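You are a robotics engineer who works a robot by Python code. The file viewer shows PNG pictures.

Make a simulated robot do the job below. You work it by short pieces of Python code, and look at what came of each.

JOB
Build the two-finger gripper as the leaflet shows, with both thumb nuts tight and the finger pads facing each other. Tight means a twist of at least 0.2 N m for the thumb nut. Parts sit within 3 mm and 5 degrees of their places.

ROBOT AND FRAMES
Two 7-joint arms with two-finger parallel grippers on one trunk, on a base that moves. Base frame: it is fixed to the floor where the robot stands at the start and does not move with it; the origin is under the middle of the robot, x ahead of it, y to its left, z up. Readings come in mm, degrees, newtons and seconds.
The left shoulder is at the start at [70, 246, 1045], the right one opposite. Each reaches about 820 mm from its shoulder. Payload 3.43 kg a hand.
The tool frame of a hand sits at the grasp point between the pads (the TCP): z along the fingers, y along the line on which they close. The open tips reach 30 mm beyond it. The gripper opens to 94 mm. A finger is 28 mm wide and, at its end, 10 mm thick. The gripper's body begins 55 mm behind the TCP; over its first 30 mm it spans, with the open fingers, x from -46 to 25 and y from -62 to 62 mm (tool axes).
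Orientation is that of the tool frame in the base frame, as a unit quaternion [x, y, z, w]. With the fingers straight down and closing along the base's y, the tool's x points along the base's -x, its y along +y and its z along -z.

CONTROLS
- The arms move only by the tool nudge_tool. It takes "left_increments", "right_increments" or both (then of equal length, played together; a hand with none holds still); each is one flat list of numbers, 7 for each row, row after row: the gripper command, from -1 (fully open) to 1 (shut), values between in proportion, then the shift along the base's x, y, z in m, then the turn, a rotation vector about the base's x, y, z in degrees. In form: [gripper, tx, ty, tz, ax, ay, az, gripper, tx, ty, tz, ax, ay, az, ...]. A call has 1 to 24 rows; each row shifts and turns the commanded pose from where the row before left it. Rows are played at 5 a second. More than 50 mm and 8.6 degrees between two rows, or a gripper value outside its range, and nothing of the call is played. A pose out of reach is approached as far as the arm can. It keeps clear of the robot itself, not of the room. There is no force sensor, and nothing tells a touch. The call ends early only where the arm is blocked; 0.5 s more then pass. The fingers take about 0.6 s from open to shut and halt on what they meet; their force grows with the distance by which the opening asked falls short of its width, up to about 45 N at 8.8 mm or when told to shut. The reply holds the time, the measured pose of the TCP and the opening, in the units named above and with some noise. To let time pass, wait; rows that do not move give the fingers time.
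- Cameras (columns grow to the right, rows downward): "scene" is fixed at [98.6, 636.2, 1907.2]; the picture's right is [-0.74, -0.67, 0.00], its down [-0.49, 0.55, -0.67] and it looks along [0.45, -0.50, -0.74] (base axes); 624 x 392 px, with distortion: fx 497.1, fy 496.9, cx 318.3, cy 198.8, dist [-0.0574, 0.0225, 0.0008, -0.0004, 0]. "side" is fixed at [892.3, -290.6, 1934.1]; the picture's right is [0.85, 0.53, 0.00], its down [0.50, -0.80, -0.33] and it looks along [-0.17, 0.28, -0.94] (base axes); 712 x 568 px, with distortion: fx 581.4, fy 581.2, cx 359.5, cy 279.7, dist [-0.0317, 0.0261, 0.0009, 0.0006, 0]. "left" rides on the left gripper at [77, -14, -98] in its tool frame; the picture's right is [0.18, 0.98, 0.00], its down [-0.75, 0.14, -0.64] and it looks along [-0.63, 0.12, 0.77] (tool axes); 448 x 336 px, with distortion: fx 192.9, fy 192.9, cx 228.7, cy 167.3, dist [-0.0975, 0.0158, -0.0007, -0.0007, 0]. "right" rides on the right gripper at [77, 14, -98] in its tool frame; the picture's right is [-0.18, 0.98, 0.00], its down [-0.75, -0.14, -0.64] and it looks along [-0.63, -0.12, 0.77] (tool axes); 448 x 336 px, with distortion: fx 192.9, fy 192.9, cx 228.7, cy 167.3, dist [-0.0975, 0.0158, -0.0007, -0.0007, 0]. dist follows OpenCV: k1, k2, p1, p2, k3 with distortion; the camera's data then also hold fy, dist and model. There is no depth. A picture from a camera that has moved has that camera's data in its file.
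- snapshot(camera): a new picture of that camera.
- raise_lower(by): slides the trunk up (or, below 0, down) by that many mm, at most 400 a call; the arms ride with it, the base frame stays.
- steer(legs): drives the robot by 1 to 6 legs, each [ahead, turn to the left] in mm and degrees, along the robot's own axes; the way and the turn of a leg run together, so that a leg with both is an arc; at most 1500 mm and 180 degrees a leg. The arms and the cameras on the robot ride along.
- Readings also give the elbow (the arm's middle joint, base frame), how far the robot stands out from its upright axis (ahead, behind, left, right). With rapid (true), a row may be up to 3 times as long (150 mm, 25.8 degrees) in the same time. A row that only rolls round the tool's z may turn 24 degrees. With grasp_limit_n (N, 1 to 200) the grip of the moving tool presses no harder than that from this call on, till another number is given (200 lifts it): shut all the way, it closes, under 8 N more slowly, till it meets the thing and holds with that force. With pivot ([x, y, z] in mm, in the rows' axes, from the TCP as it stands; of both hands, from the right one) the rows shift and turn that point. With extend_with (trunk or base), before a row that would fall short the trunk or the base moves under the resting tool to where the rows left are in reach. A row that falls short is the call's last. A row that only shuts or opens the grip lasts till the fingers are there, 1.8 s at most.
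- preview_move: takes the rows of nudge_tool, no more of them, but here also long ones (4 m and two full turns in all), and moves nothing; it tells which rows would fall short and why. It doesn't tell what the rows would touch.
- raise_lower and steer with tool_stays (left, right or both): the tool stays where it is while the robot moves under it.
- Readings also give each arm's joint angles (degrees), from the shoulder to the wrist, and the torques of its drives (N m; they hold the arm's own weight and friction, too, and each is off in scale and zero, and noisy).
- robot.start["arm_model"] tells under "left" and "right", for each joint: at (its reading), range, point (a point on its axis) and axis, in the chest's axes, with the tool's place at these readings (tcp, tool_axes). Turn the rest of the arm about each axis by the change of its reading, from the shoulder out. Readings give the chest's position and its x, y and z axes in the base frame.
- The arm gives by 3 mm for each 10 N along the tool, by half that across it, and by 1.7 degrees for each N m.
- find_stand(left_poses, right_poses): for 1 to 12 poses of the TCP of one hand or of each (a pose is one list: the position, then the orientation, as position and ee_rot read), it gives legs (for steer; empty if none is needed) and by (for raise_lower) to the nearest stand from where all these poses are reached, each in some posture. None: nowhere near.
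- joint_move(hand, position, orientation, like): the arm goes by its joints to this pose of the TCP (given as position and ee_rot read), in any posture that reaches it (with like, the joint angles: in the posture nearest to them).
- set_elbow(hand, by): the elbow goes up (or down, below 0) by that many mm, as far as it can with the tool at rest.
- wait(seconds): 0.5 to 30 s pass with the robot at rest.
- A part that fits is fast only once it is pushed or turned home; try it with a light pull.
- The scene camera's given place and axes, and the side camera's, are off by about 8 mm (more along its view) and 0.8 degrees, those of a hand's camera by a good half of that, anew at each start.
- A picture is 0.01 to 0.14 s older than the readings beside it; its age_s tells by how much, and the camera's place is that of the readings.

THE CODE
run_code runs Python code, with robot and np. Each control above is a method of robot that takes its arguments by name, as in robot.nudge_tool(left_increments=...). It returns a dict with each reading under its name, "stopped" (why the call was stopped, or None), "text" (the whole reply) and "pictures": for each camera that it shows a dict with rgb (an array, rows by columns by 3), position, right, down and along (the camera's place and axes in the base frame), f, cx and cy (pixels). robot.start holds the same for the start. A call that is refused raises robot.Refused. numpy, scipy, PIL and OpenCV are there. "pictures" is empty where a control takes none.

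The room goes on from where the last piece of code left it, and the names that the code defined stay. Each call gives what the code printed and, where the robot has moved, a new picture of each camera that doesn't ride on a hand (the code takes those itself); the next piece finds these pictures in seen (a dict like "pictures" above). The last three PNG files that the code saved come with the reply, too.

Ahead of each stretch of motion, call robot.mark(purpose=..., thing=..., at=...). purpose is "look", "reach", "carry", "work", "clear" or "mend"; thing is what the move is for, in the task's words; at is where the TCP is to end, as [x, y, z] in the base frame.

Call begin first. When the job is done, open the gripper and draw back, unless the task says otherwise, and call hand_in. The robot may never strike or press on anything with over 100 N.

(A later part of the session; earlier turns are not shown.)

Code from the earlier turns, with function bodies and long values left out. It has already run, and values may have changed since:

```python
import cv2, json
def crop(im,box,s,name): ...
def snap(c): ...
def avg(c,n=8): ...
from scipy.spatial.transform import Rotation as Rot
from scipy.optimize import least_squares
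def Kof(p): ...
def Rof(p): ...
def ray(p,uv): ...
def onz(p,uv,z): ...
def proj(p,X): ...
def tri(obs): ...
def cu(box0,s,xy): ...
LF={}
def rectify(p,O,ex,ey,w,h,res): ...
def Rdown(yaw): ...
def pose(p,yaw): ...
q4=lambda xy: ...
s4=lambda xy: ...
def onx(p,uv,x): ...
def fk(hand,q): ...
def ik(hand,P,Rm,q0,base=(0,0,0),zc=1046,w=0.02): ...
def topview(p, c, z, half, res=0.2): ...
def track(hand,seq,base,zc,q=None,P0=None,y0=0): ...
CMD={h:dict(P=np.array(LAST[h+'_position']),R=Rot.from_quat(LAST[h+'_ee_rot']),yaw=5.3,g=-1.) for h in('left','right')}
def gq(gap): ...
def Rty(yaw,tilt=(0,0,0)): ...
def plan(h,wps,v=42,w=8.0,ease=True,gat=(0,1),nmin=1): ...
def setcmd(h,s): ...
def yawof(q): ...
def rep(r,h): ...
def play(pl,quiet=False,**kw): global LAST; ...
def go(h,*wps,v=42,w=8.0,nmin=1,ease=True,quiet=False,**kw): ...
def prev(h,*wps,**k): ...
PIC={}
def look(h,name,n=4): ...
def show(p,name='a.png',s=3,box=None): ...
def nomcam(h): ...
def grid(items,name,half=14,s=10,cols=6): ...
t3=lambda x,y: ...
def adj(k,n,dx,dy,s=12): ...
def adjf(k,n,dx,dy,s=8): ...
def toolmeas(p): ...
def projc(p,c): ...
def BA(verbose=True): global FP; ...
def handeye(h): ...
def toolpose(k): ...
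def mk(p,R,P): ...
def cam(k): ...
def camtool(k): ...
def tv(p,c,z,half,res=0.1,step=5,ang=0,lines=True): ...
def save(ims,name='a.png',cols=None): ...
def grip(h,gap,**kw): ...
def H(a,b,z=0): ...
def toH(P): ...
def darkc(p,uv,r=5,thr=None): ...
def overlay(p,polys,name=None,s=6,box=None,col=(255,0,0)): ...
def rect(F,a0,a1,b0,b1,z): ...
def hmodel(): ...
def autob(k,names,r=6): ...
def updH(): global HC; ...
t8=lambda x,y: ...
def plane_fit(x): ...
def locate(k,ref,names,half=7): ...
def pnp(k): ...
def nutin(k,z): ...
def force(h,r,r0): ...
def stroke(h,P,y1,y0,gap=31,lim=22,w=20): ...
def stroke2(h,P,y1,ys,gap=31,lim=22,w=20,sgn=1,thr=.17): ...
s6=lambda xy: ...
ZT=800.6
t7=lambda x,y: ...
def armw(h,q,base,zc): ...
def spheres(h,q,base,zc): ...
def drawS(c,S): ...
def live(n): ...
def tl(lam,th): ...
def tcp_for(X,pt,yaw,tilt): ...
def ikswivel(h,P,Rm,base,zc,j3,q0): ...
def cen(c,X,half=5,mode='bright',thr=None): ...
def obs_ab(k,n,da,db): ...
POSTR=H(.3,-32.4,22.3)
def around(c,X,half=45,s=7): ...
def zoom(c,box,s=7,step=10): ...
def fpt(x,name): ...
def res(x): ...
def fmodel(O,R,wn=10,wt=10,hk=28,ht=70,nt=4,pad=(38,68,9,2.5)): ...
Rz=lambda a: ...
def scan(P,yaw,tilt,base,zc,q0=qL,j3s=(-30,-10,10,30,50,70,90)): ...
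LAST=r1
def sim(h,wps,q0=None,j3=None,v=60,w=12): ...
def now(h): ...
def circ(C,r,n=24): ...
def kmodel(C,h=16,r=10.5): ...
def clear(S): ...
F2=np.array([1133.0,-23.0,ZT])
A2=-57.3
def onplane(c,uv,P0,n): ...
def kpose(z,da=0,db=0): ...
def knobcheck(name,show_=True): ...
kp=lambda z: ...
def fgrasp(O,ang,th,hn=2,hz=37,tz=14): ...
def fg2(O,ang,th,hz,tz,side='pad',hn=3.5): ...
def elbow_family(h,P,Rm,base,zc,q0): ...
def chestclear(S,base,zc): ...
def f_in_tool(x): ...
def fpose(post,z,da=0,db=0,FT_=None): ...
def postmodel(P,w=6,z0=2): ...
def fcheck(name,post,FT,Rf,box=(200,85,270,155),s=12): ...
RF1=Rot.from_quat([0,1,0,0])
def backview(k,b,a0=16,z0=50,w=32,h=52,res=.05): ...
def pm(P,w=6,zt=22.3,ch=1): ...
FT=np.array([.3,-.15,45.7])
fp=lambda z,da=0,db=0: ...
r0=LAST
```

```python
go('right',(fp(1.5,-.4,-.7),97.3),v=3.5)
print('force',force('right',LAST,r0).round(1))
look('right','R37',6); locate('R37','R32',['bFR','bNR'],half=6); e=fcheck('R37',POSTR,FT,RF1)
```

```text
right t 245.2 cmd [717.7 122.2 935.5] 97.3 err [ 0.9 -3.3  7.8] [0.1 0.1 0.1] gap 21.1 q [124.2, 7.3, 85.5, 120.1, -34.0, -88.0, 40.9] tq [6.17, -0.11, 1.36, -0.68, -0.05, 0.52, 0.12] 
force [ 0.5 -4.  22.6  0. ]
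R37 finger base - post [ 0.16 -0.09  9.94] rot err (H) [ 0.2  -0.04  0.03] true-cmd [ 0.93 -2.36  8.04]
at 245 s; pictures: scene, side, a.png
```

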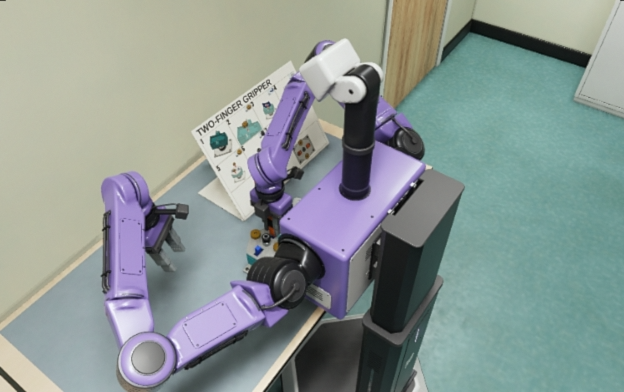

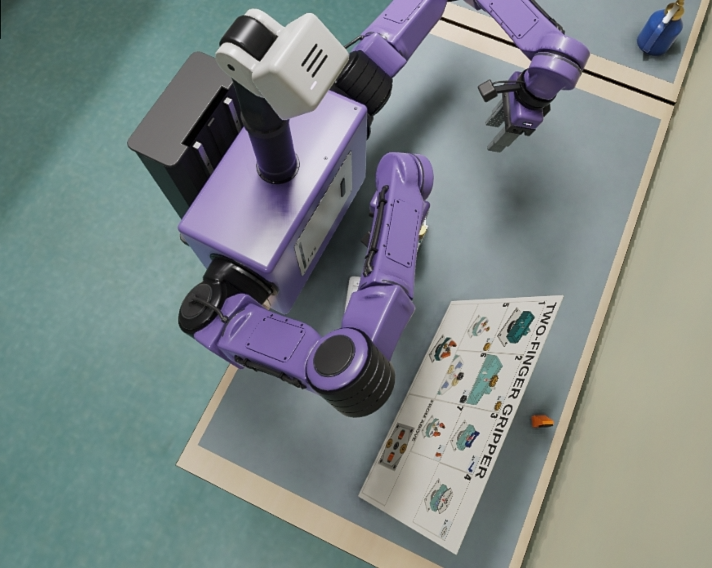

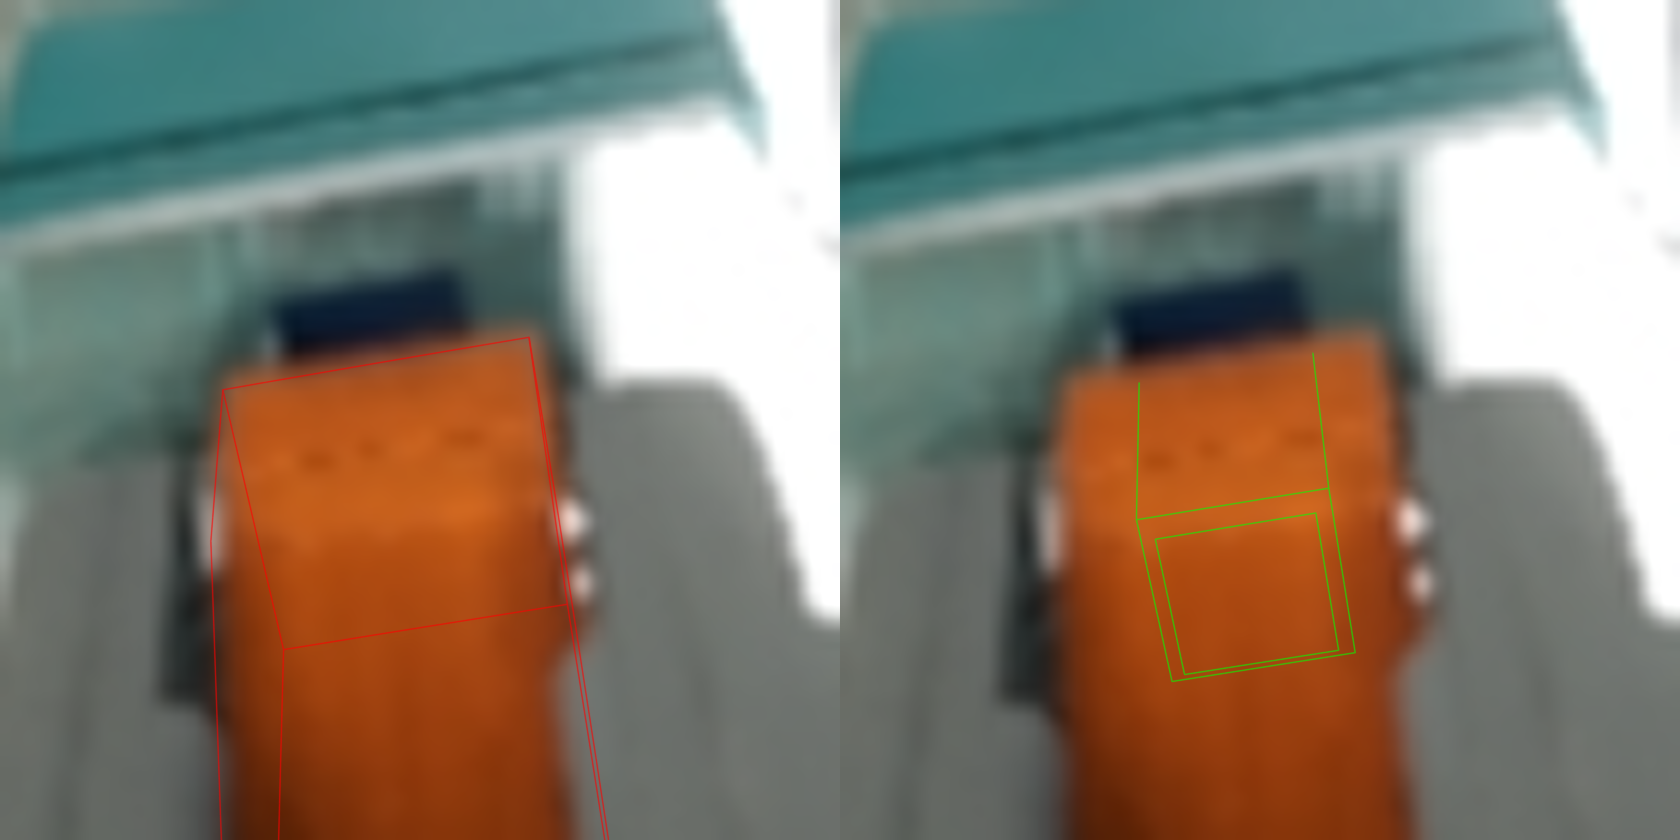

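```python
go('right',(fp(13.2,-.4,-.9),97.3),v=5)
print('force',force('right',LAST,r0).round(1))
look('right','R38',6); locate('R38','R32',['bFR','bNR'],half=6); e=fcheck('R38',POSTR,FT,RF1)
c=cam('L39');e1=(LF['TR']-LF['TL']);e1/=np.linalg.norm(e1);e2=LF['BL']-LF['TL'];e2-=e1*(e2@e1);e2/=np.linalg.norm(e2)
for k,p in PIC.items():
    if p['hand'] in('left','right'):
        c=cam(k); X=LF['TL']+105*e1+245*e2; u=proj(c,X)[0]; d=X-c['position']
        if 15<u[0]<433 and 15<u[1]<235 and d@c['along']>.4*np.linalg.norm(d): print(k,u.round(),np.linalg.norm(d).round(),round(abs(d@np.cross(e1,e2))/np.linalg.norm(d),2))
```

```text
right t 246.2 cmd [717.7 122.  947.2] 97.3 err [ 2.2 -2.2 -3. ] [ 0.  -0.2 -0.1] gap 21.1 q [124.8, 7.2, 85.5, 120.1, -33.4, -88.1, 40.8] tq [11.71, 4.56, 8.46, -5.0, 0.0, 0.1, 0.09] 
force [ 0.  -1.2 -5.3 -0. ]
R38 finger base - post [ 0.1  -0.12 10.18] rot err (H) [-0.06 -0.08  0.  ] true-cmd [ 0.8  -1.99 -3.42]
L1 [112. 149.] 613.0 0.84
R1 [241. 151.] 632.0 0.91
L2 [ 16. 106.] 413.0 0.94
L11 [ 87. 200.] 266.0 0.47
L14 [321. 220.] 344.0 0.76
L15 [325. 228.] 337.0 0.76
L16 [325. 228.] 338.0 0.76
L17 [324. 229.] 338.0 0.75
L18 [316. 209.] 360.0 0.76
R2 [400. 151.] 426.0 0.94
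L32 [ 35. 181.] 353.0 0.93
L33 [114. 229.] 378.0 0.9
L34 [124. 211.] 398.0 0.91
R18 [360. 188.] 336.0 0.61
R19 [363. 193.] 330.0 0.6
R20 [260. 235.] 348.0 0.7
R22 [260. 234.] 348.0 0.7
R25 [134. 221.] 331.0 0.82
Rt0 [150. 227.] 336.0 0.81
Rt1 [158. 229.] 337.0 0.8
Rt2 [166. 231.] 340.0 0.8
R26 [173. 209.] 364.0 0.8
R27 [173. 210.] 363.0 0.8
at 246 s; pictures: scene, side, a.png
```

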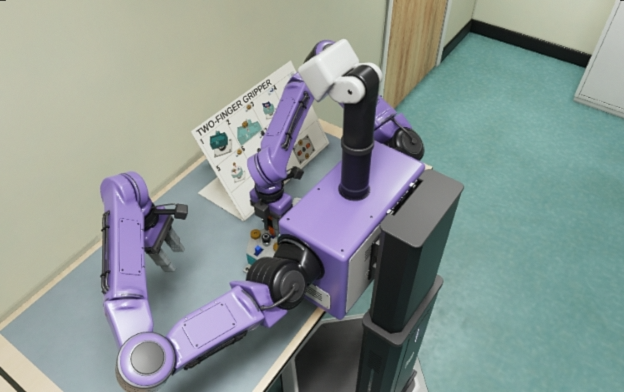

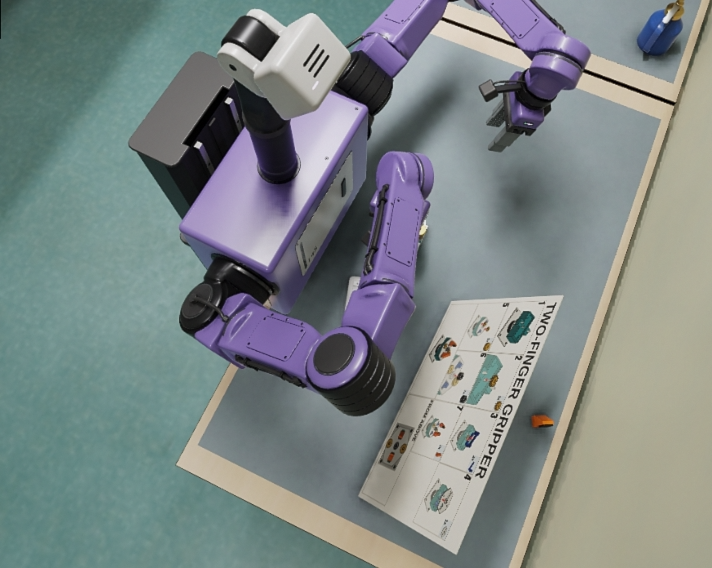

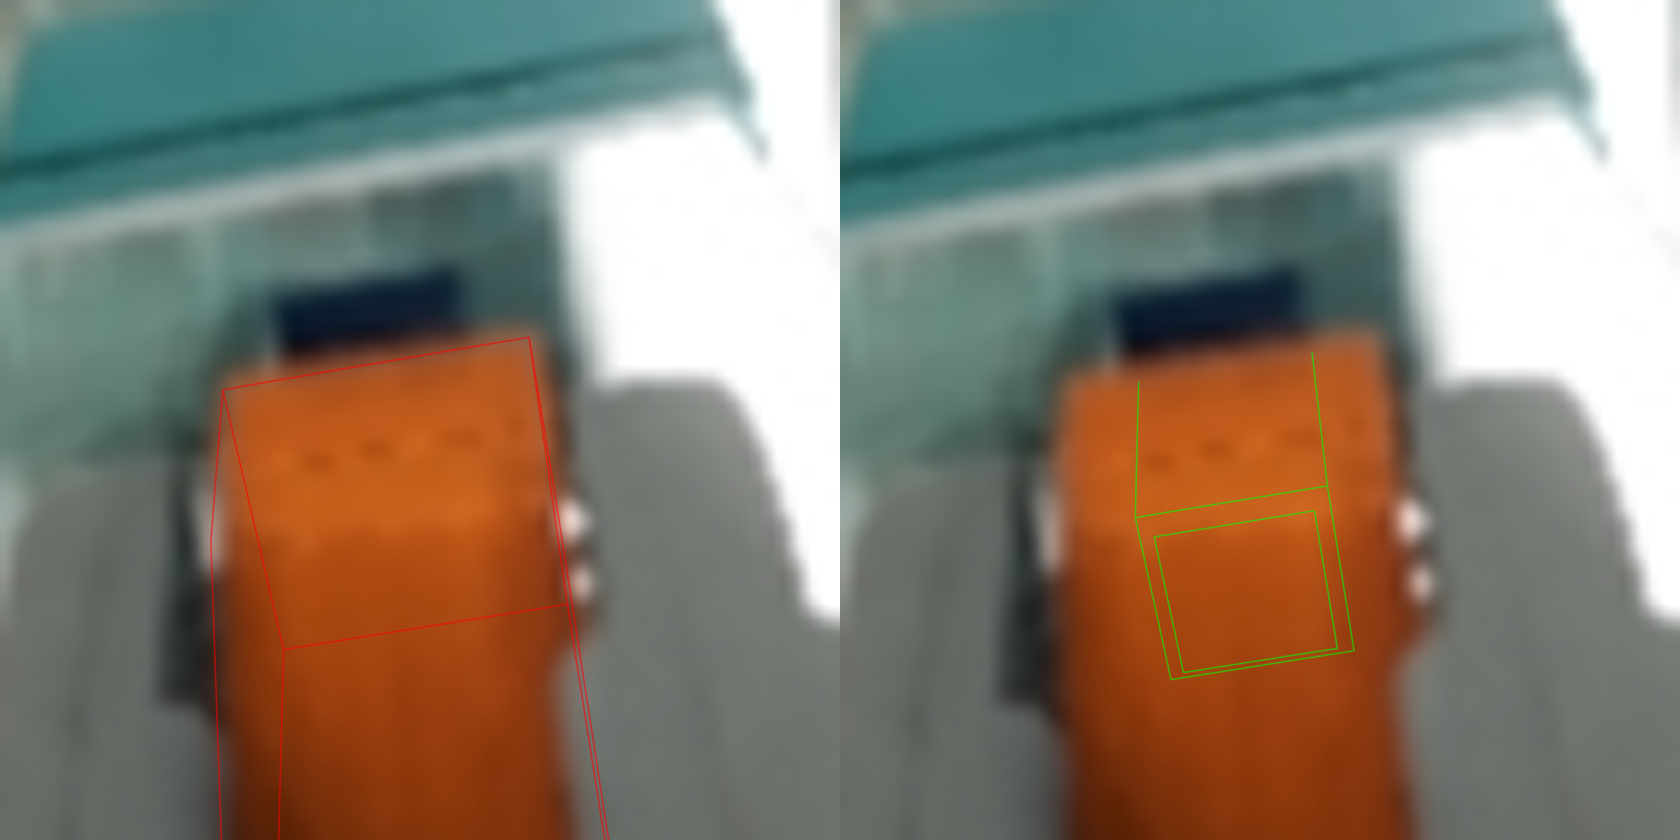

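```python
c27=cam('R27'); CORN=[toH(onz(c27,(np.array(u)+.5)/3-.5,H(0,0,4.3)[2])) for u in [(445,222),(540,365),(852,212),(793,25)]]; print(np.round(CORN,1))
c=cam('L39'); LI=np.ascontiguousarray(rectify(c,LF['TL']+50*e1+195*e2,e1,e2,120,110,.12))
ca=np.mean(np.abs(np.array(CORN)[:,0])); cb=np.mean(np.abs(np.array(CORN)[:,1]))
D=[((-36,50.7,-79),(282,652)),((-36,-50.7,-79),(603,753)),((36,-50.7,-79),(710,600)),((-37,0,18.7),(440,448)),((37,0,18.7),(540,290)),((0,0,33.2),(491,335)),((-ca,cb,4.3),(292,410)),((-ca,-cb,4.3),(626,520)),((ca,-cb,4.3),(698,411))]
X=np.array([d[0] for d in D],float);U=np.array([d[1] for d in D],float)
def dp(x,X):
    A=x[:8].reshape(2,4); w=1+np.array(X)@x[8:11]*1e-3; return (np.c_[X,np.ones(len(X))]@A.T-[500,450])/w[:,None]+[500,450]
A0=np.linalg.lstsq(np.c_[X,np.ones(len(X))],U,rcond=None)[0].T
s=least_squares(lambda x:np.r_[(dp(x,X)-U).ravel()/3,x[8:]/1.5],np.r_[A0.ravel(),0,0,0]);print((s.fun[:-3]*3).round(0),s.x[8:])
ims=[]
for zb in (10.2,5):
    im=LI.copy()
    for b,ang in ((32.6,-90),(-32.6,90)):
        for P in fmodel([0,b,zb],Rz(ang),10,10,20,66,3.5,(36,63,8.5,2.2))[:7]: cv2.polylines(im,[dp(s.x,P).round().astype(np.int32)],False,(0,0,255),1,cv2.LINE_AA)
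    ims.append(cv2.resize(im[120:620,260:740],None,fx=2,fy=2))
save(ims,'a.png')
```

```text
[[-24.4 -51.4   4.3]
 [ 26.  -52.6   4.3]
 [ 24.6  54.4   4.3]
 [-24.   54.4   4.3]]
[ 0. -2.  1.  1. -1.  2.  1.  4.  3.  0. -0.  0. -2. -1. -1. -3. -1. -2.] [-0.35  0.04  0.13]
at 246 s; pictures: a.png
```

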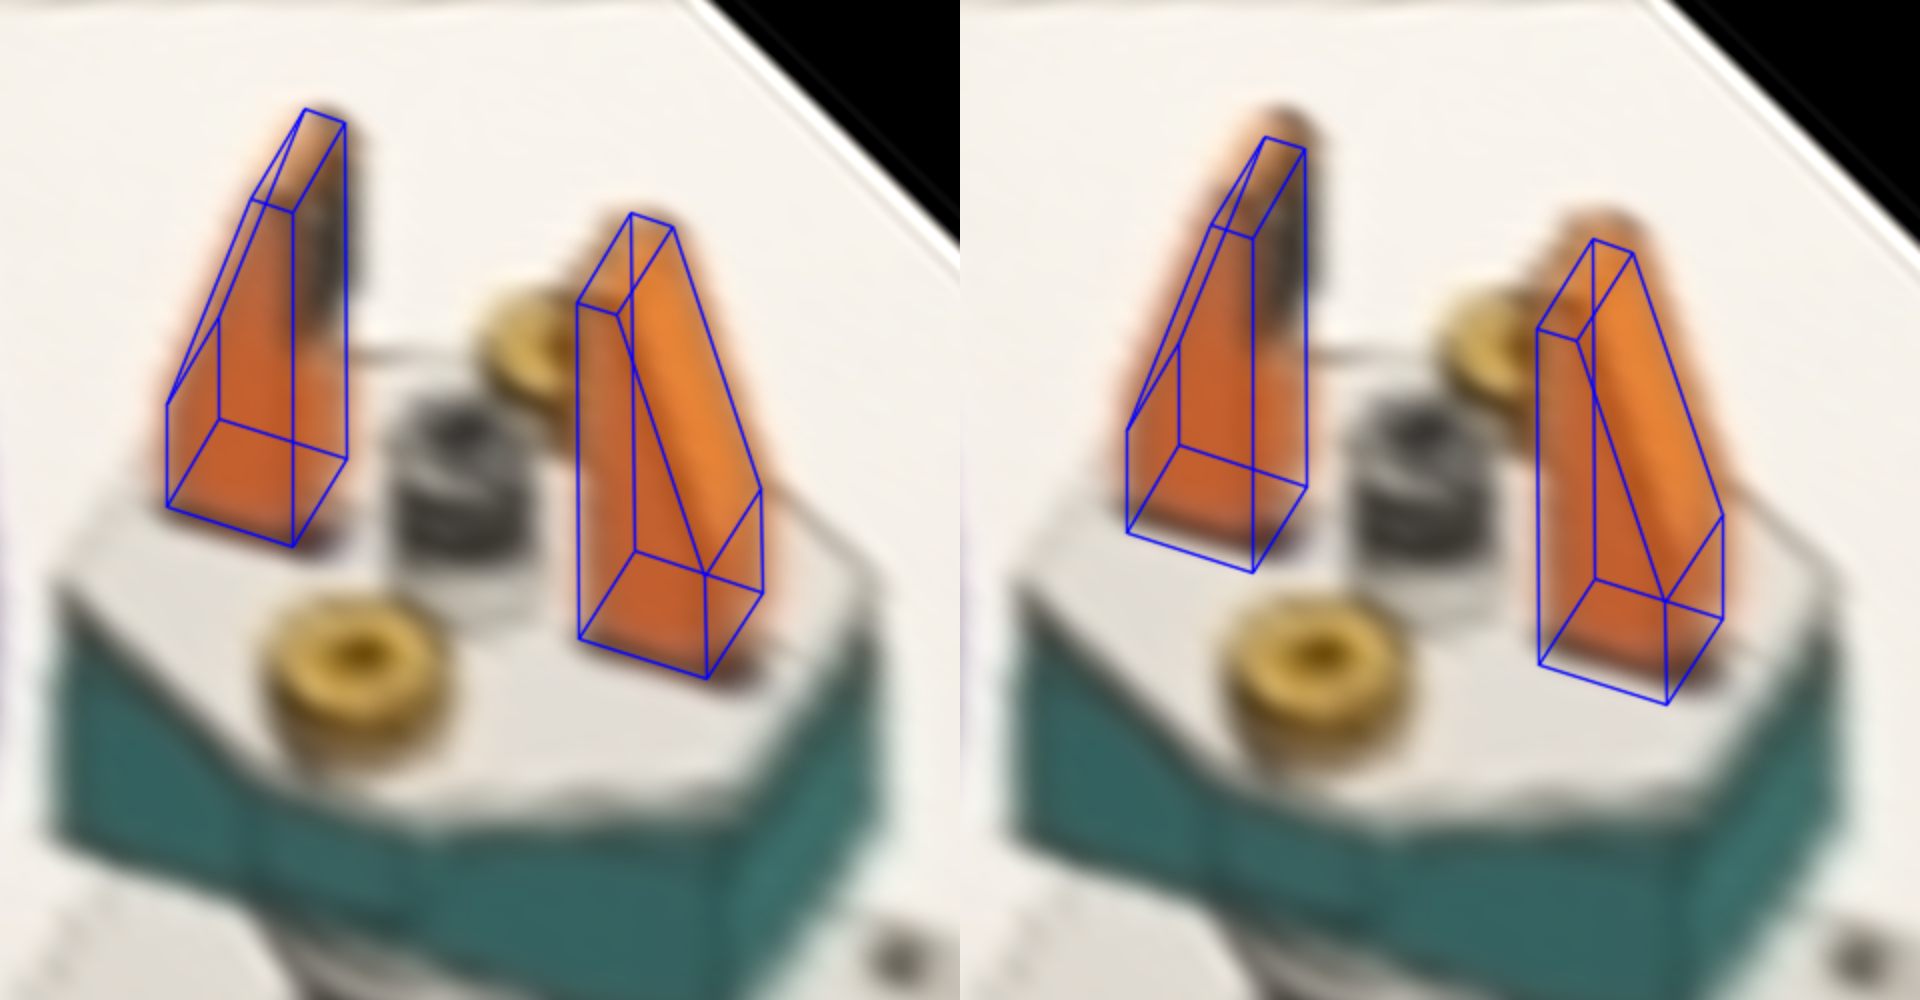

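```python
robot.mark(purpose='clear',thing='finger',at=[718,120,1144])
go('right',(fp(10.8,-.4,-.9),97.3,38))
before=dict(LAST)
r1=robot.raise_lower(by=200); LAST=r1; print(r1['text'])
look('right','R39',4); show('R39','a.png',2.5)
```

```text
right t 247.1 cmd [717.7 122.  944.8] 97.3 err [-0.1 -2.8 -0.4] [ 0.  -0.2 -0.1] gap 37.9 q [124.8, 7.2, 85.5, 120.2, -33.4, -88.0, 40.8] tq [9.78, 3.32, 6.79, -3.98, 0.1, -0.11, 0.1] 
clock: 250.2
left_position: [790.5, 372.3, 1208.4]
left_ee_rot: [-0.269, 0.954, -0.036, -0.125]
left_finger_gap: 44.8
left_joint angles: [147.9, 80.6, 55.2, 123.3, 70.4, 140.3, -161.2]
left_joint torques: [8.71, -8.61, 9.71, -2.13, 0.26, 0.18, 0.14]
left_elbow: [560.2, 565.9, 1300.6]
right_position: [718.3, 119.6, 1143.9]
right_ee_rot: [0.75, -0.661, 0.001, 0.001]
right_finger_gap: 37.9
right_joint angles: [124.2, 7.2, 85.7, 120.2, -33.7, -88.4, 41.2]
right_joint torques: [10.56, 3.3, 7.17, -3.81, 0.1, -0.1, 0.18]
right_elbow: [818.2, -190.9, 1414.1]
trunk travel left (down, up): [-830.0, 10.0]
robot x, y, heading: [482.1, 33.1, 5.2]
stands out: [432.0, 272.0, 599.0, 318.0]
chest position: [486.9, 34.5, 1249.8]
chest axes: [[0.9958, 0.0917, -0.0002], [-0.0917, 0.9958, -0.0002], [0.0002, 0.0002, 1.0]]
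at 250 s; pictures: scene, side, a.png
```

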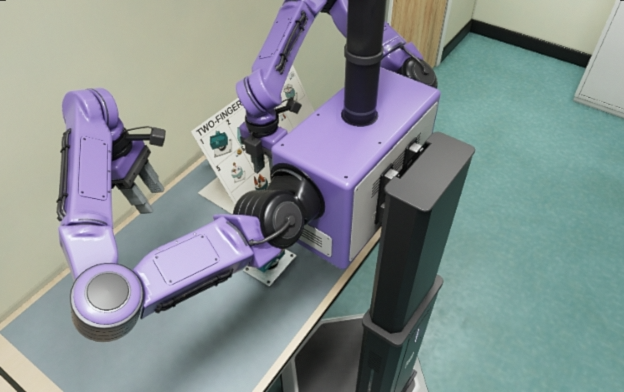

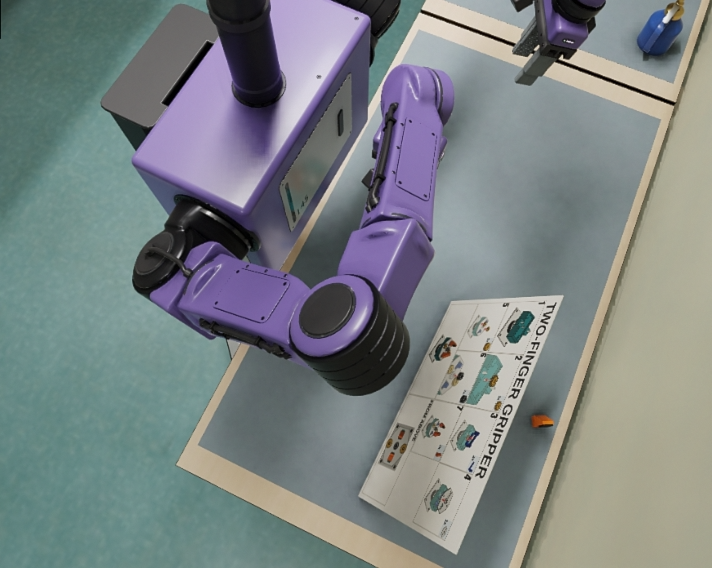

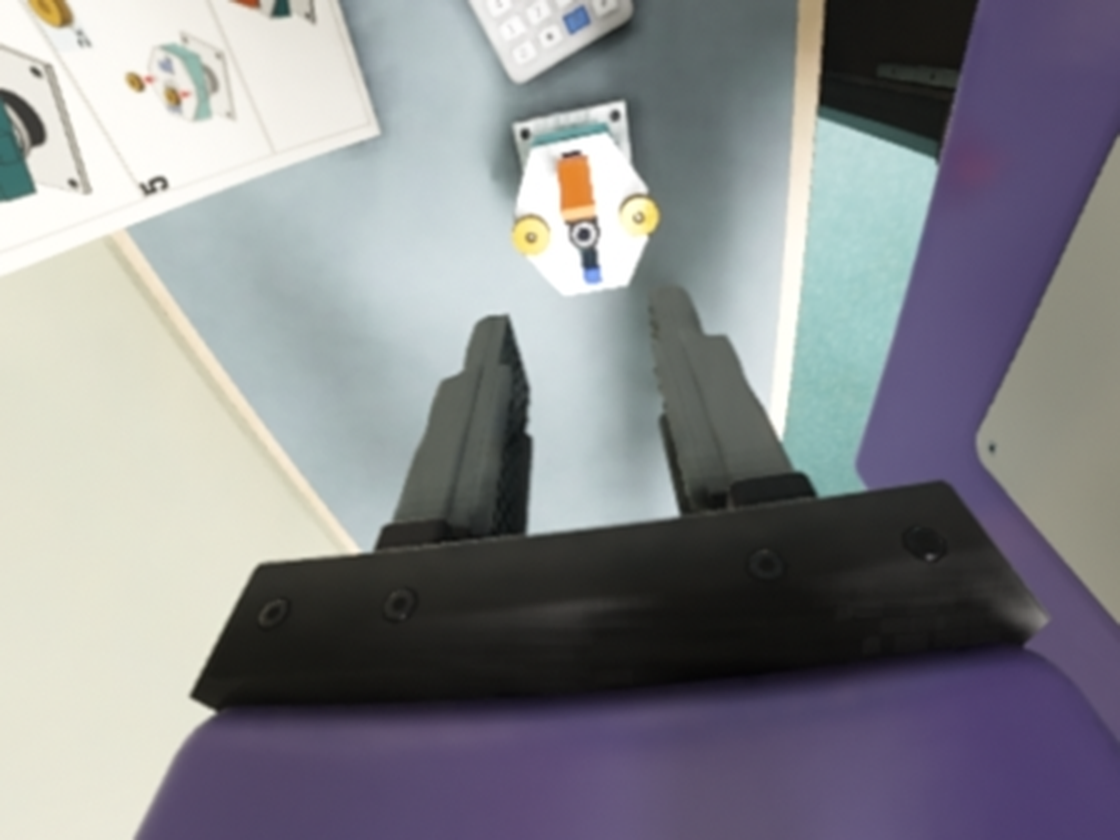

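```python
robot.mark(purpose='reach',thing='finger',at=[1135,-26,870])
before=dict(LAST)
r1=robot.steer(legs=[[0,30]]); LAST=r1; print(r1['text'])
```

```text
clock: 252.3
left_position: [577.2, 479.7, 1208.8]
left_ee_rot: [-0.51, 0.85, -0.069, -0.112]
left_finger_gap: 44.8
left_joint angles: [148.1, 80.7, 55.2, 123.3, 70.3, 140.6, -161.4]
left_joint torques: [8.06, -8.44, 9.46, -2.2, 0.24, 0.28, 0.17]
left_elbow: [274.2, 531.9, 1298.3]
right_position: [643.0, 226.7, 1144.4]
right_ee_rot: [0.898, -0.441, 0.001, 0.0]
right_finger_gap: 37.9
right_joint angles: [124.3, 7.0, 85.7, 120.0, -33.7, -88.4, 41.3]
right_joint torques: [9.6, 4.14, 6.91, -3.45, -0.02, 0.02, 0.13]
right_elbow: [887.9, 9.3, 1410.1]
trunk travel left (down, up): [-829.0, 11.0]
robot x, y, heading: [484.7, 30.0, 35.6]
stands out: [432.0, 272.0, 599.0, 318.0]
chest position: [487.1, 34.3, 1249.8]
chest axes: [[0.813, 0.5823, -0.0004], [-0.5823, 0.813, 0.0002], [0.0004, 0.0, 1.0]]
at 252 s; pictures: scene, side
```

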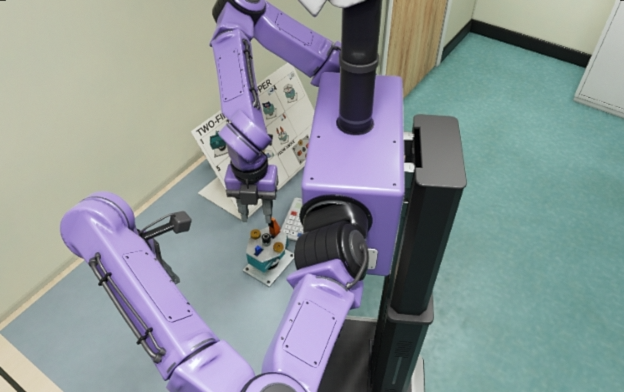

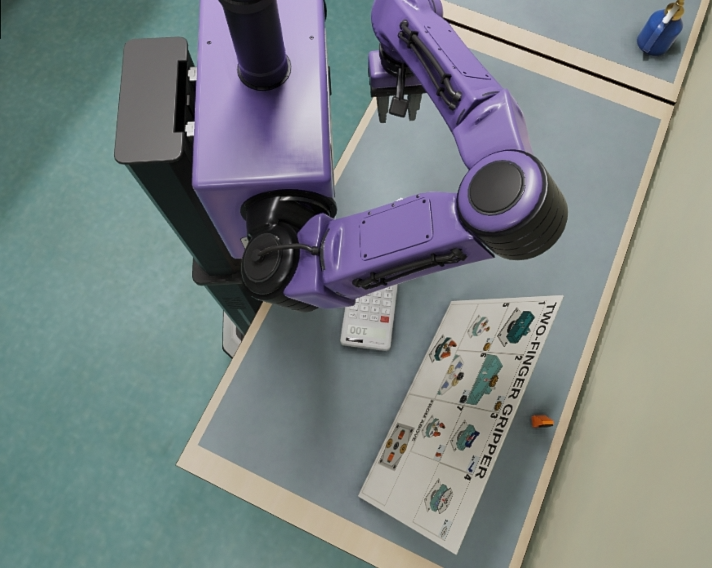

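```python
BASE=(486.5,33.8,35.6); ZC=1250
setcmd('right',np.r_[643.0,226.7,1144.4,127.7,CMD['right']['g'],0,0,0])
setcmd('left',np.r_[577.2,479.7,1208.8,62.4,CMD['left']['g'],tl(62.4,15)])
G2,Y2,T2=fg2(F2,A2,0,50,18,hn=2.5); print(G2,Y2)
W=[((900,130,1146),125,40),(G2+[-12,8,268],Y2),(G2+[0,0,225],Y2),(G2+[0,0,50],Y2),(G2,Y2)]
sim('right',W); print(); sim('right',W,j3=15); prev('right',*W)
for sw,q in elbow_family('right',G2,Rty(Y2).as_matrix(),BASE,ZC,[110,20,50,70,-30,-70,0]):
    S=spheres('right',q,BASE,ZC); print(sw,q.round(),[int(x) for x in clear(S)],armw('right',q,BASE,ZC)[2][3].round())
```

```text
[1134.35  -25.1   868.6 ] 122.7
[ 697.  206. 1145.  127.] [123.  18.  83. 125. -35. -91.  37.] 0.0 [280, 3, 229, 387, 320, 2]
[ 752.  186. 1145.  127.] [122.  29.  81. 128. -35. -94.  31.] 0.0 [265, 3, 214, 387, 300, 26]
[ 806.  165. 1145.  126.] [121.  40.  78. 129. -36. -99.  25.] 0.0 [223, 22, 209, 387, 263, 26]
[ 860.  145. 1146.  125.] [ 120.   48.   76.  127.  -37. -103.   18.] 0.0 [180, 22, 212, 387, 234, 26]
[ 913.  122. 1145.  125.] [ 119.   56.   75.  124.  -37. -108.   11.] 0.0 [146, 22, 213, 387, 214, 26]
[ 961.   90. 1143.  124.] [ 118.   64.   74.  122.  -38. -112.    4.] 0.0 [125, 22, 169, 387, 195, 21]
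[1009.   58. 1141.  124.] [ 118.   69.   73.  117.  -39. -115.   -4.] 0.0 [122, 22, 125, 387, 176, 21]
[1058.   26. 1139.  123.] [ 116.   73.   73.  110.  -40. -117.  -12.] 0.0 [120, 21, 81, 387, 174, 21]
[1106.   -6. 1137.  123.] [ 115.   74.   73.  101.  -42. -118.  -21.] 0.0 [120, 21, 37, 387, 187, 21]
[1133.  -24. 1100.  123.] [ 111.   75.   72.   97.  -48. -112.  -29.] 0.0 [93, 21, 13, 350, 169, 23]
[1134.  -25. 1043.  123.] [ 105.   75.   70.   97.  -56. -101.  -34.] 0.0 [48, 21, 11, 292, 127, 23]
[1134.  -25.  985.  123.] [ 98.  73.  68.  95. -62. -91. -39.] 0.0 [32, 18, 11, 234, 95, 23]
[1134.  -25.  927.  123.] [ 92.  70.  66.  92. -67. -80. -43.] 0.0 [41, 18, 11, 176, 80, 23]
[1134.  -25.  869.  123.] [ 85.  66.  65.  86. -71. -71. -47.] 0.0 [8, 11, 11, 118, 66, 23]

[ 697.  206. 1145.  127.] [119.  19.  86. 125. -36. -95.  40.] 0.0 [267, 3, 221, 387, 308, 3]
[ 752.  186. 1145.  127.] [128.  28.  76. 128. -34. -89.  26.] 0.0 [268, 26, 228, 387, 300, 26]
[ 806.  165. 1145.  126.] [135.  36.  66. 129. -33. -87.  15.] 0.0 [223, 22, 238, 387, 263, 26]
[ 860.  145. 1146.  125.] [141.  42.  55. 127. -33. -86.   4.] 0.0 [180, 22, 248, 387, 234, 26]
[ 913.  122. 1145.  125.] [147.  46.  45. 124. -33. -87.  -6.] 0.0 [146, 22, 213, 387, 214, 26]
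[ 961.   90. 1143.  124.] [152.  50.  35. 122. -34. -87. -15.] 0.0 [125, 22, 169, 387, 195, 21]
[1009.   58. 1141.  124.] [157.  51.  25. 117. -33. -86. -25.] 0.0 [122, 22, 125, 387, 176, 21]
[1058.   26. 1139.  123.] [161.  49.  15. 110. -31. -83. -37.] 0.0 [120, 21, 81, 387, 174, 21]
[1106.   -6. 1137.  123.] [158.  53.  15. 101. -32. -88. -43.] 0.0 [120, 21, 37, 387, 187, 21]
[1133.  -24. 1100.  123.] [152.  56.  15.  97. -37. -84. -48.] 0.0 [93, 21, 13, 350, 169, 23]
[1134.  -25. 1043.  123.] [144.  56.  15.  97. -43. -75. -50.] 0.0 [48, 21, 11, 292, 127, 23]
[1134.  -25.  985.  123.] [135.  54.  15.  95. -46. -65. -53.] 0.0 [32, 18, 11, 234, 95, 23]
[1134.  -25.  927.  123.] [125.  51.  15.  92. -47. -55. -58.] 0.0 [41, 18, 11, 176, 80, 23]
[1134.  -25.  869.  123.] [114.  46.  15.  86. -45. -45. -63.] 0.0 [27, 12, 11, 118, 66, 23]
every row is in reach
60 [ 99.  62.  46.  86. -65. -63. -50.] [16, 12, 11, 118, 66, 23] [ 957. -234. 1253.]
45 [110.  53.  25.  86. -55. -52. -56.] [23, 12, 11, 118, 66, 23] [ 965. -201. 1289.]
30 [115.  43.  11.  86. -40. -42. -67.] [28, 12, 11, 118, 66, 23] [ 968. -160. 1317.]
15 [117.  32.   0.  86. -19. -35. -82.] [31, 12, 11, 118, 66, 23] [ 965. -114. 1335.]
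0 [ 116.   21.  -10.   86.    8.  -32. -102.] [31, 12, 11, 118, 66, 23] [ 957.  -65. 1341.]
at 252 s; pictures: scene, side
```

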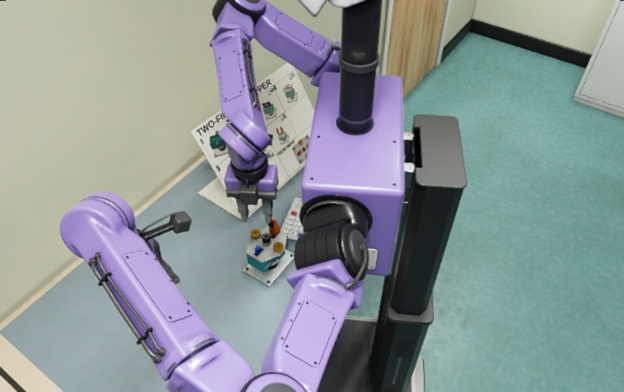

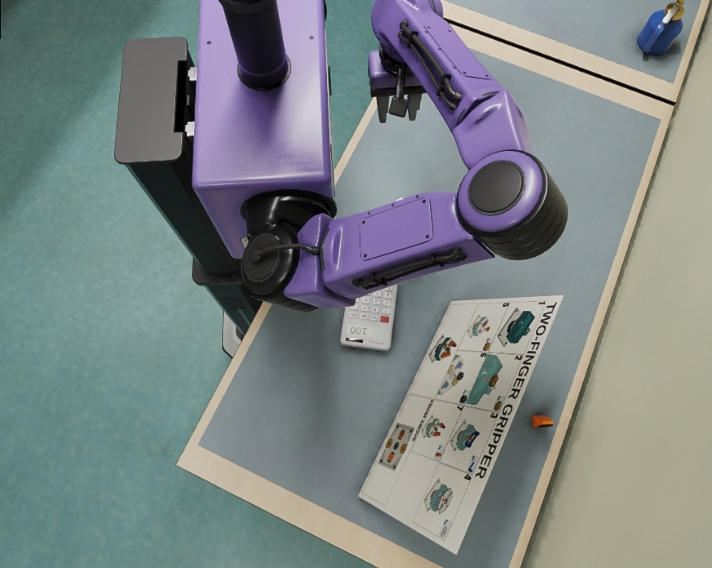

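```python
sc=live('scene'); sd=live('side')
Rt=Rot.from_quat(LAST['right_ee_rot']); Pt=np.array(LAST['right_position'])
def toolview(c,x,res=.25):
    im=np.ascontiguousarray(rectify(c,Pt+Rt.apply([x,-100,-260]),Rt.apply([0,1,0]),Rt.apply([0,0,1]),200,300,res)); ov=im.copy()
    for y in range(-80,81,20): i=int((y+100)/res); cv2.line(ov,(i,0),(i,im.shape[0]),(255,255,0),1); cv2.putText(im,str(y),(i-8,12),0,.4,(255,0,255),1)
    for z in range(-240,40,20): i=int((z+260)/res); cv2.line(ov,(0,i),(im.shape[1],i),(255,255,0),1); cv2.putText(im,str(z),(0,i+4),0,.4,(255,0,255),1)
    return cv2.addWeighted(im,.6,ov,.4,0)
save([toolview(sc,-22),toolview(sd,22)],'a.png')
print(Rt.inv().apply(sc['position']-Pt).round(),Rt.inv().apply(sd['position']-Pt).round())
```

```text
[-652.  180. -768.] [ 567.  121. -794.]
at 252 s; pictures: a.png
```

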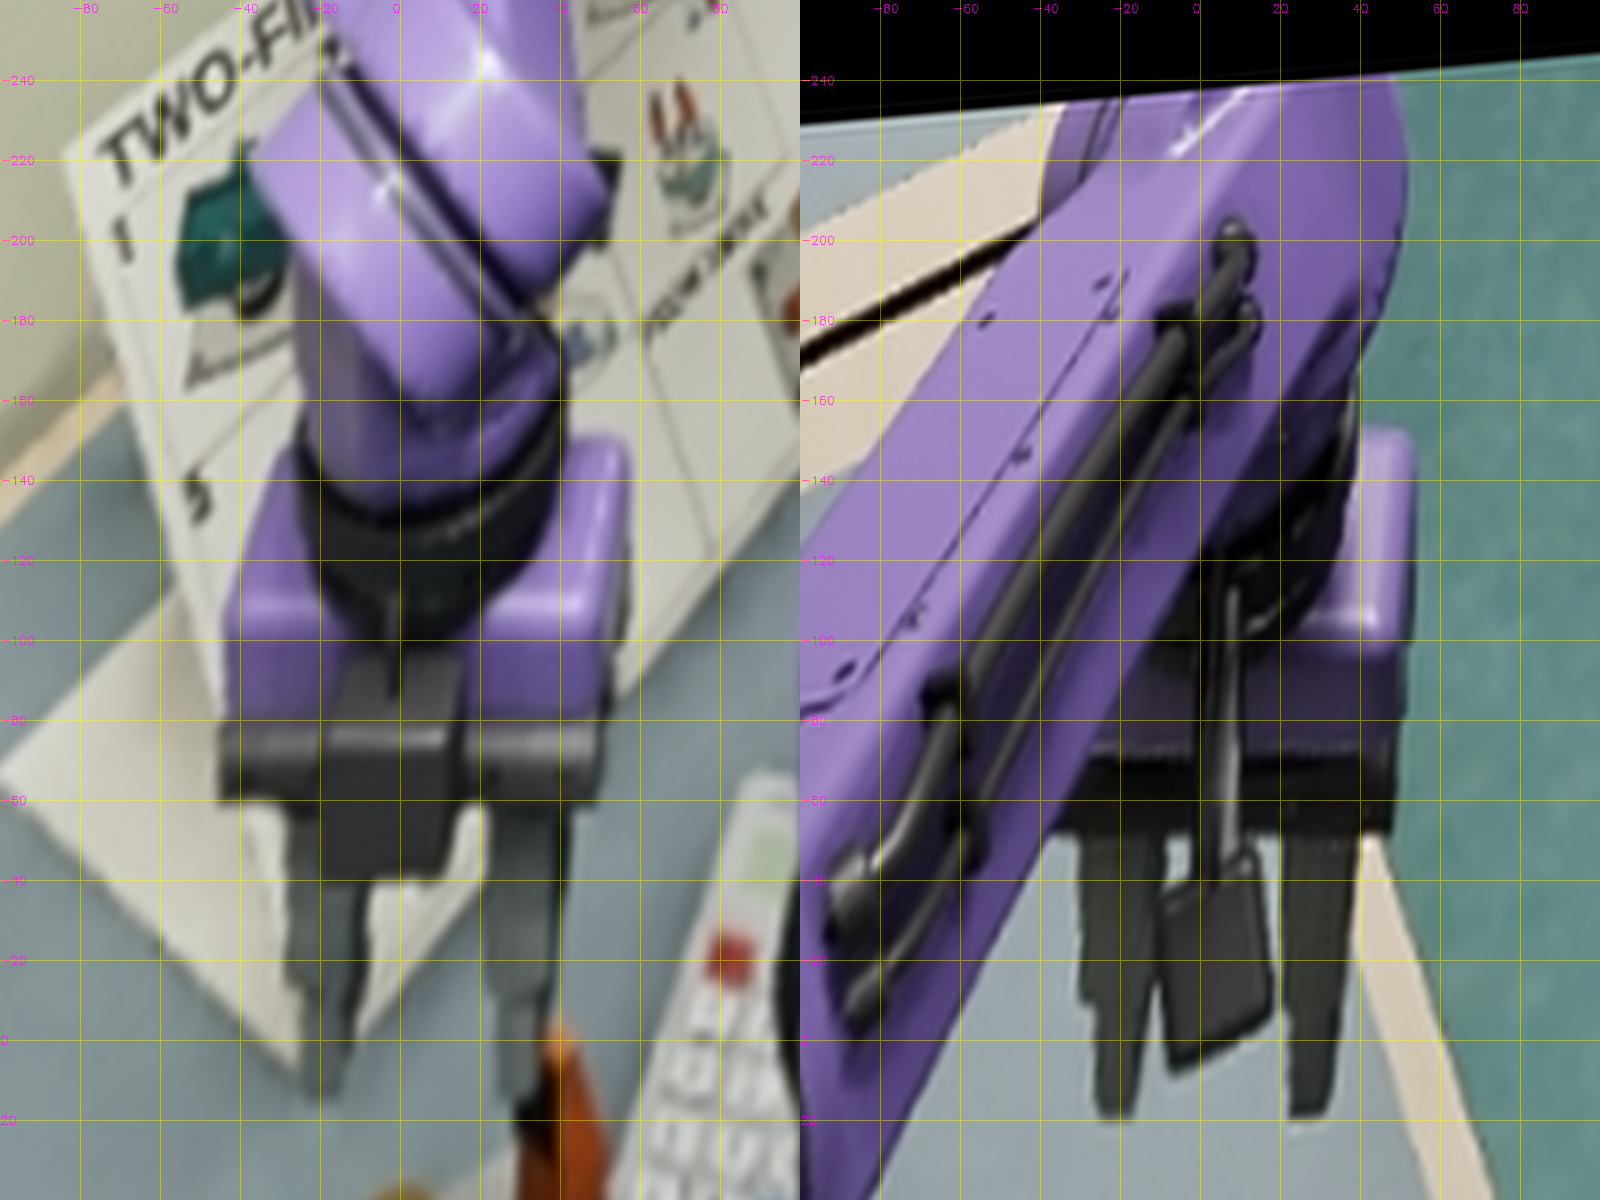

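```python
go('right',((900,130,1146),125,40),(G2+[-22,14,266],Y2),(G2+[-2,0,222],Y2),(G2+[-1,0,150],Y2),v=42)
now('right')
look('right','R40',5); c=cam('R40'); show('R40','b.png',2.5)
FDIM=(10,10,20,65.7,3.5,(36,63.5,8.5,2.2))
overlay(c,fmodel(F2,Rz(A2),*FDIM),'a.png',12,around(c,F2+[0,0,35],35))
```

```text
right t 256.2 cmd [1133.4  -25.1 1018.6] 122.7 err [-0.1 -2.  -1.7] [-0.1  0.1  0.2] gap 39.0 q [103.7, 74.4, 67.3, 97.0, -58.5, -96.1, -36.5] tq [11.96, -2.38, 8.51, -0.37, -0.08, 0.03, 0.1] 
clear(leaflet,idx,wall,table) [34, 21, 13, 266, 110, 23] elbow [931.4, -285.0, 1264.6]
at 256 s; pictures: scene, side, b.png, a.png
```

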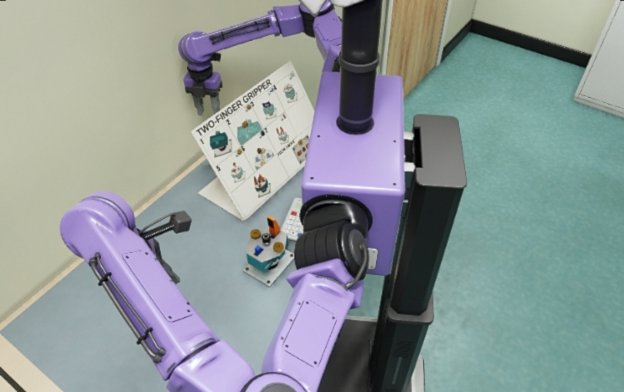

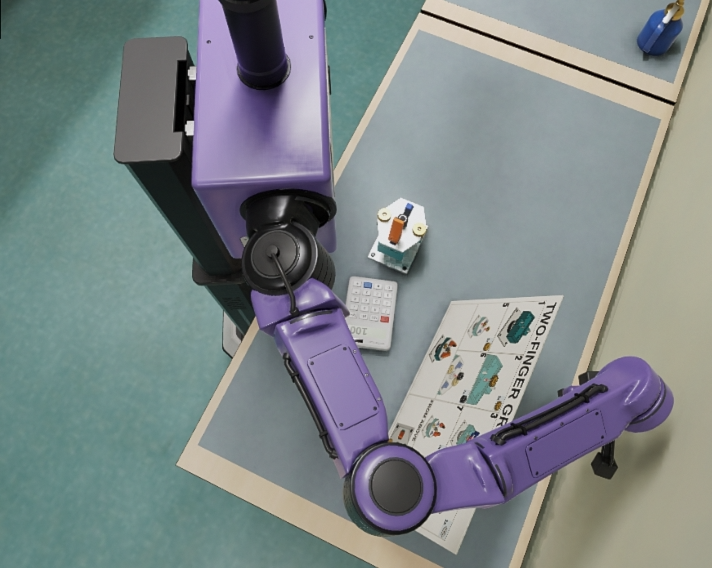

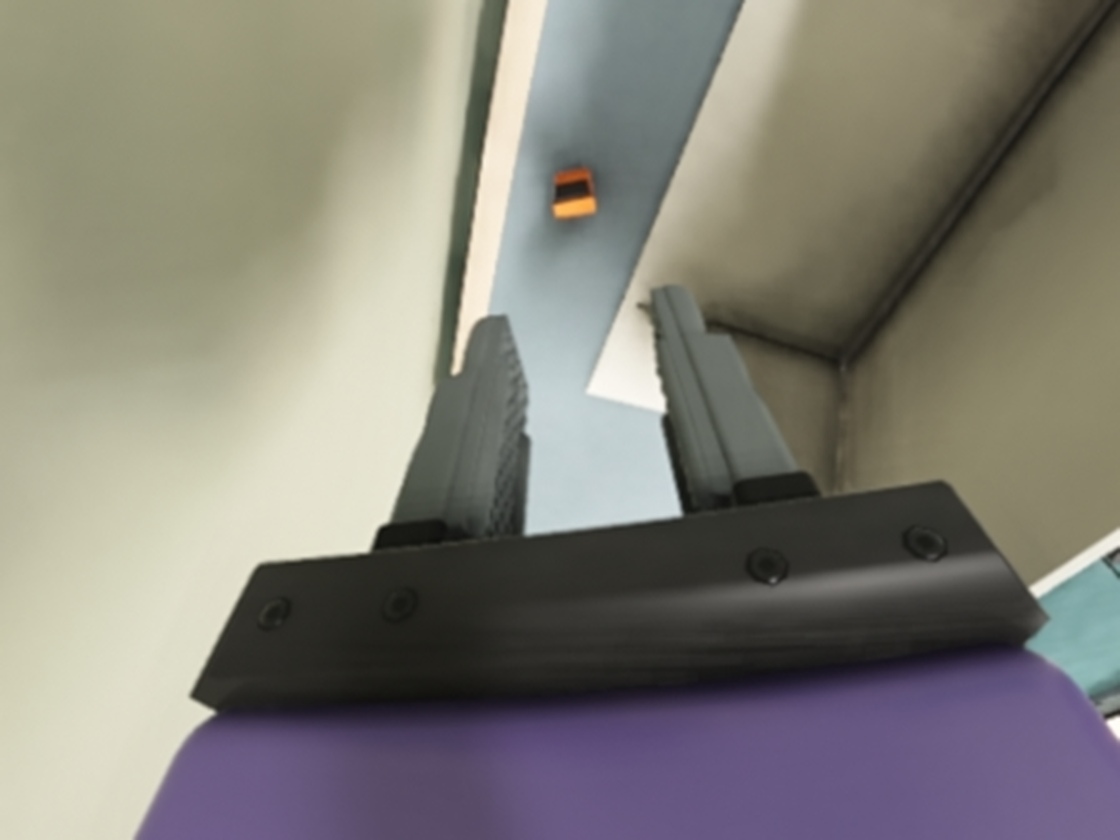

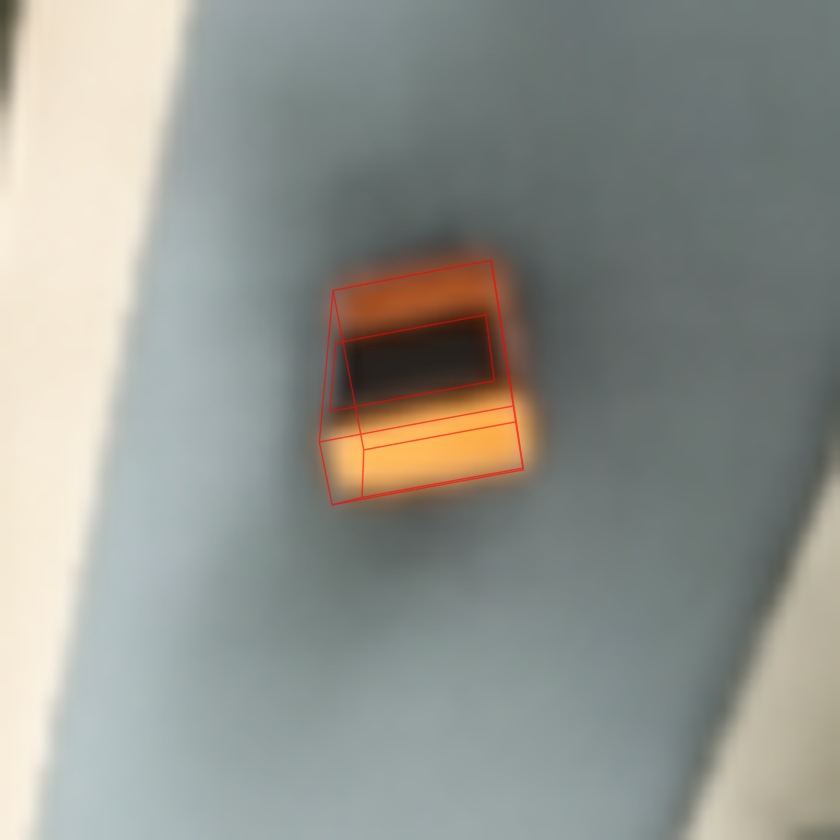

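```python
r1=robot.set_elbow(hand='right',by=90); LAST=r1; rep(r1,'right'); now('right')
F2=np.array([1132.4,-24.5,ZT]); G2,Y2,T2=fg2(F2,A2,0,48,18,hn=2.0); print(G2)
B2=np.array([0,1.5,1.0])
sim('right',[(G2+B2,Y2)],v=50)
```

```text
right t 258.0 cmd [1133.4  -25.1 1018.6] 122.7 err [ 0.  -2.9 -1.7] [-0.  -0.   0.1] gap 39.0 q [138.0, 60.1, 20.5, 97.0, -48.4, -74.9, -48.0] tq [13.05, -8.29, 7.67, -2.64, 0.0, -0.09, 0.14] 
clear(leaflet,idx,wall,table) [34, 21, 13, 266, 110, 23] elbow [927.2, -254.6, 1347.7]
[1133.48  -26.18  866.6 ]
[1133.  -25.  981.  123.] [132.  59.  21.  96. -51. -69. -50.] 0.0 [31, 18, 12, 230, 93, 23]
[1133.  -25.  943.  123.] [125.  58.  23.  93. -53. -63. -52.] 0.0 [33, 18, 12, 193, 83, 23]
[1133.  -25.  905.  123.] [118.  56.  24.  90. -55. -57. -54.] 0.0 [42, 15, 12, 155, 74, 23]
[1133.  -25.  868.  123.] [110.  53.  26.  86. -55. -52. -56.] 0.0 [22, 12, 12, 117, 65, 23]
at 258 s; pictures: scene, side
```

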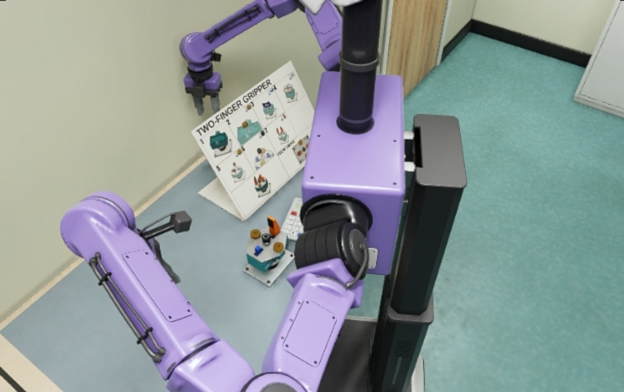

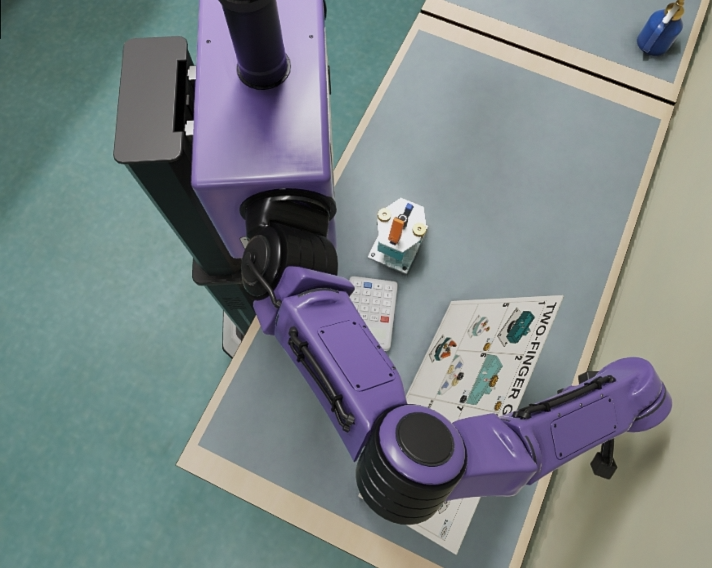

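```python
r0=LAST
B2=np.array([0,2.2,1.2])
go('right',(G2+B2+[0,0,40],Y2,36),v=32); now('right'); print('force',force('right',LAST,r0).round(1))
look('right','R41',5); c=cam('R41'); show('R41','b.png',2.5)
overlay(c,fmodel(F2,Rz(A2),*FDIM),'a.png',9,around(c,F2+[0,0,35],48))
sim('right',[(G2+B2,Y2)],v=50)
```

```text
right t 259.5 cmd [1133.5  -24.   907.8] 122.7 err [-0.9 -2.  -1.8] [-0.2  0.1  0.2] gap 36.1 q [118.3, 54.8, 22.9, 90.5, -53.9, -56.7, -54.1] tq [13.8, -4.41, 5.89, -2.45, -0.1, 0.05, 0.09] 
clear(leaflet,idx,wall,table) [42, 15, 13, 155, 74, 23] elbow [960.6, -214.7, 1308.8]
force [0.4 1.5 1.9 0. ]
[1133.  -24.  868.  123.] [110.  52.  25.  86. -54. -51. -56.] 0.0 [22, 12, 12, 117, 65, 23]
at 260 s; pictures: scene, side, b.png, a.png
```

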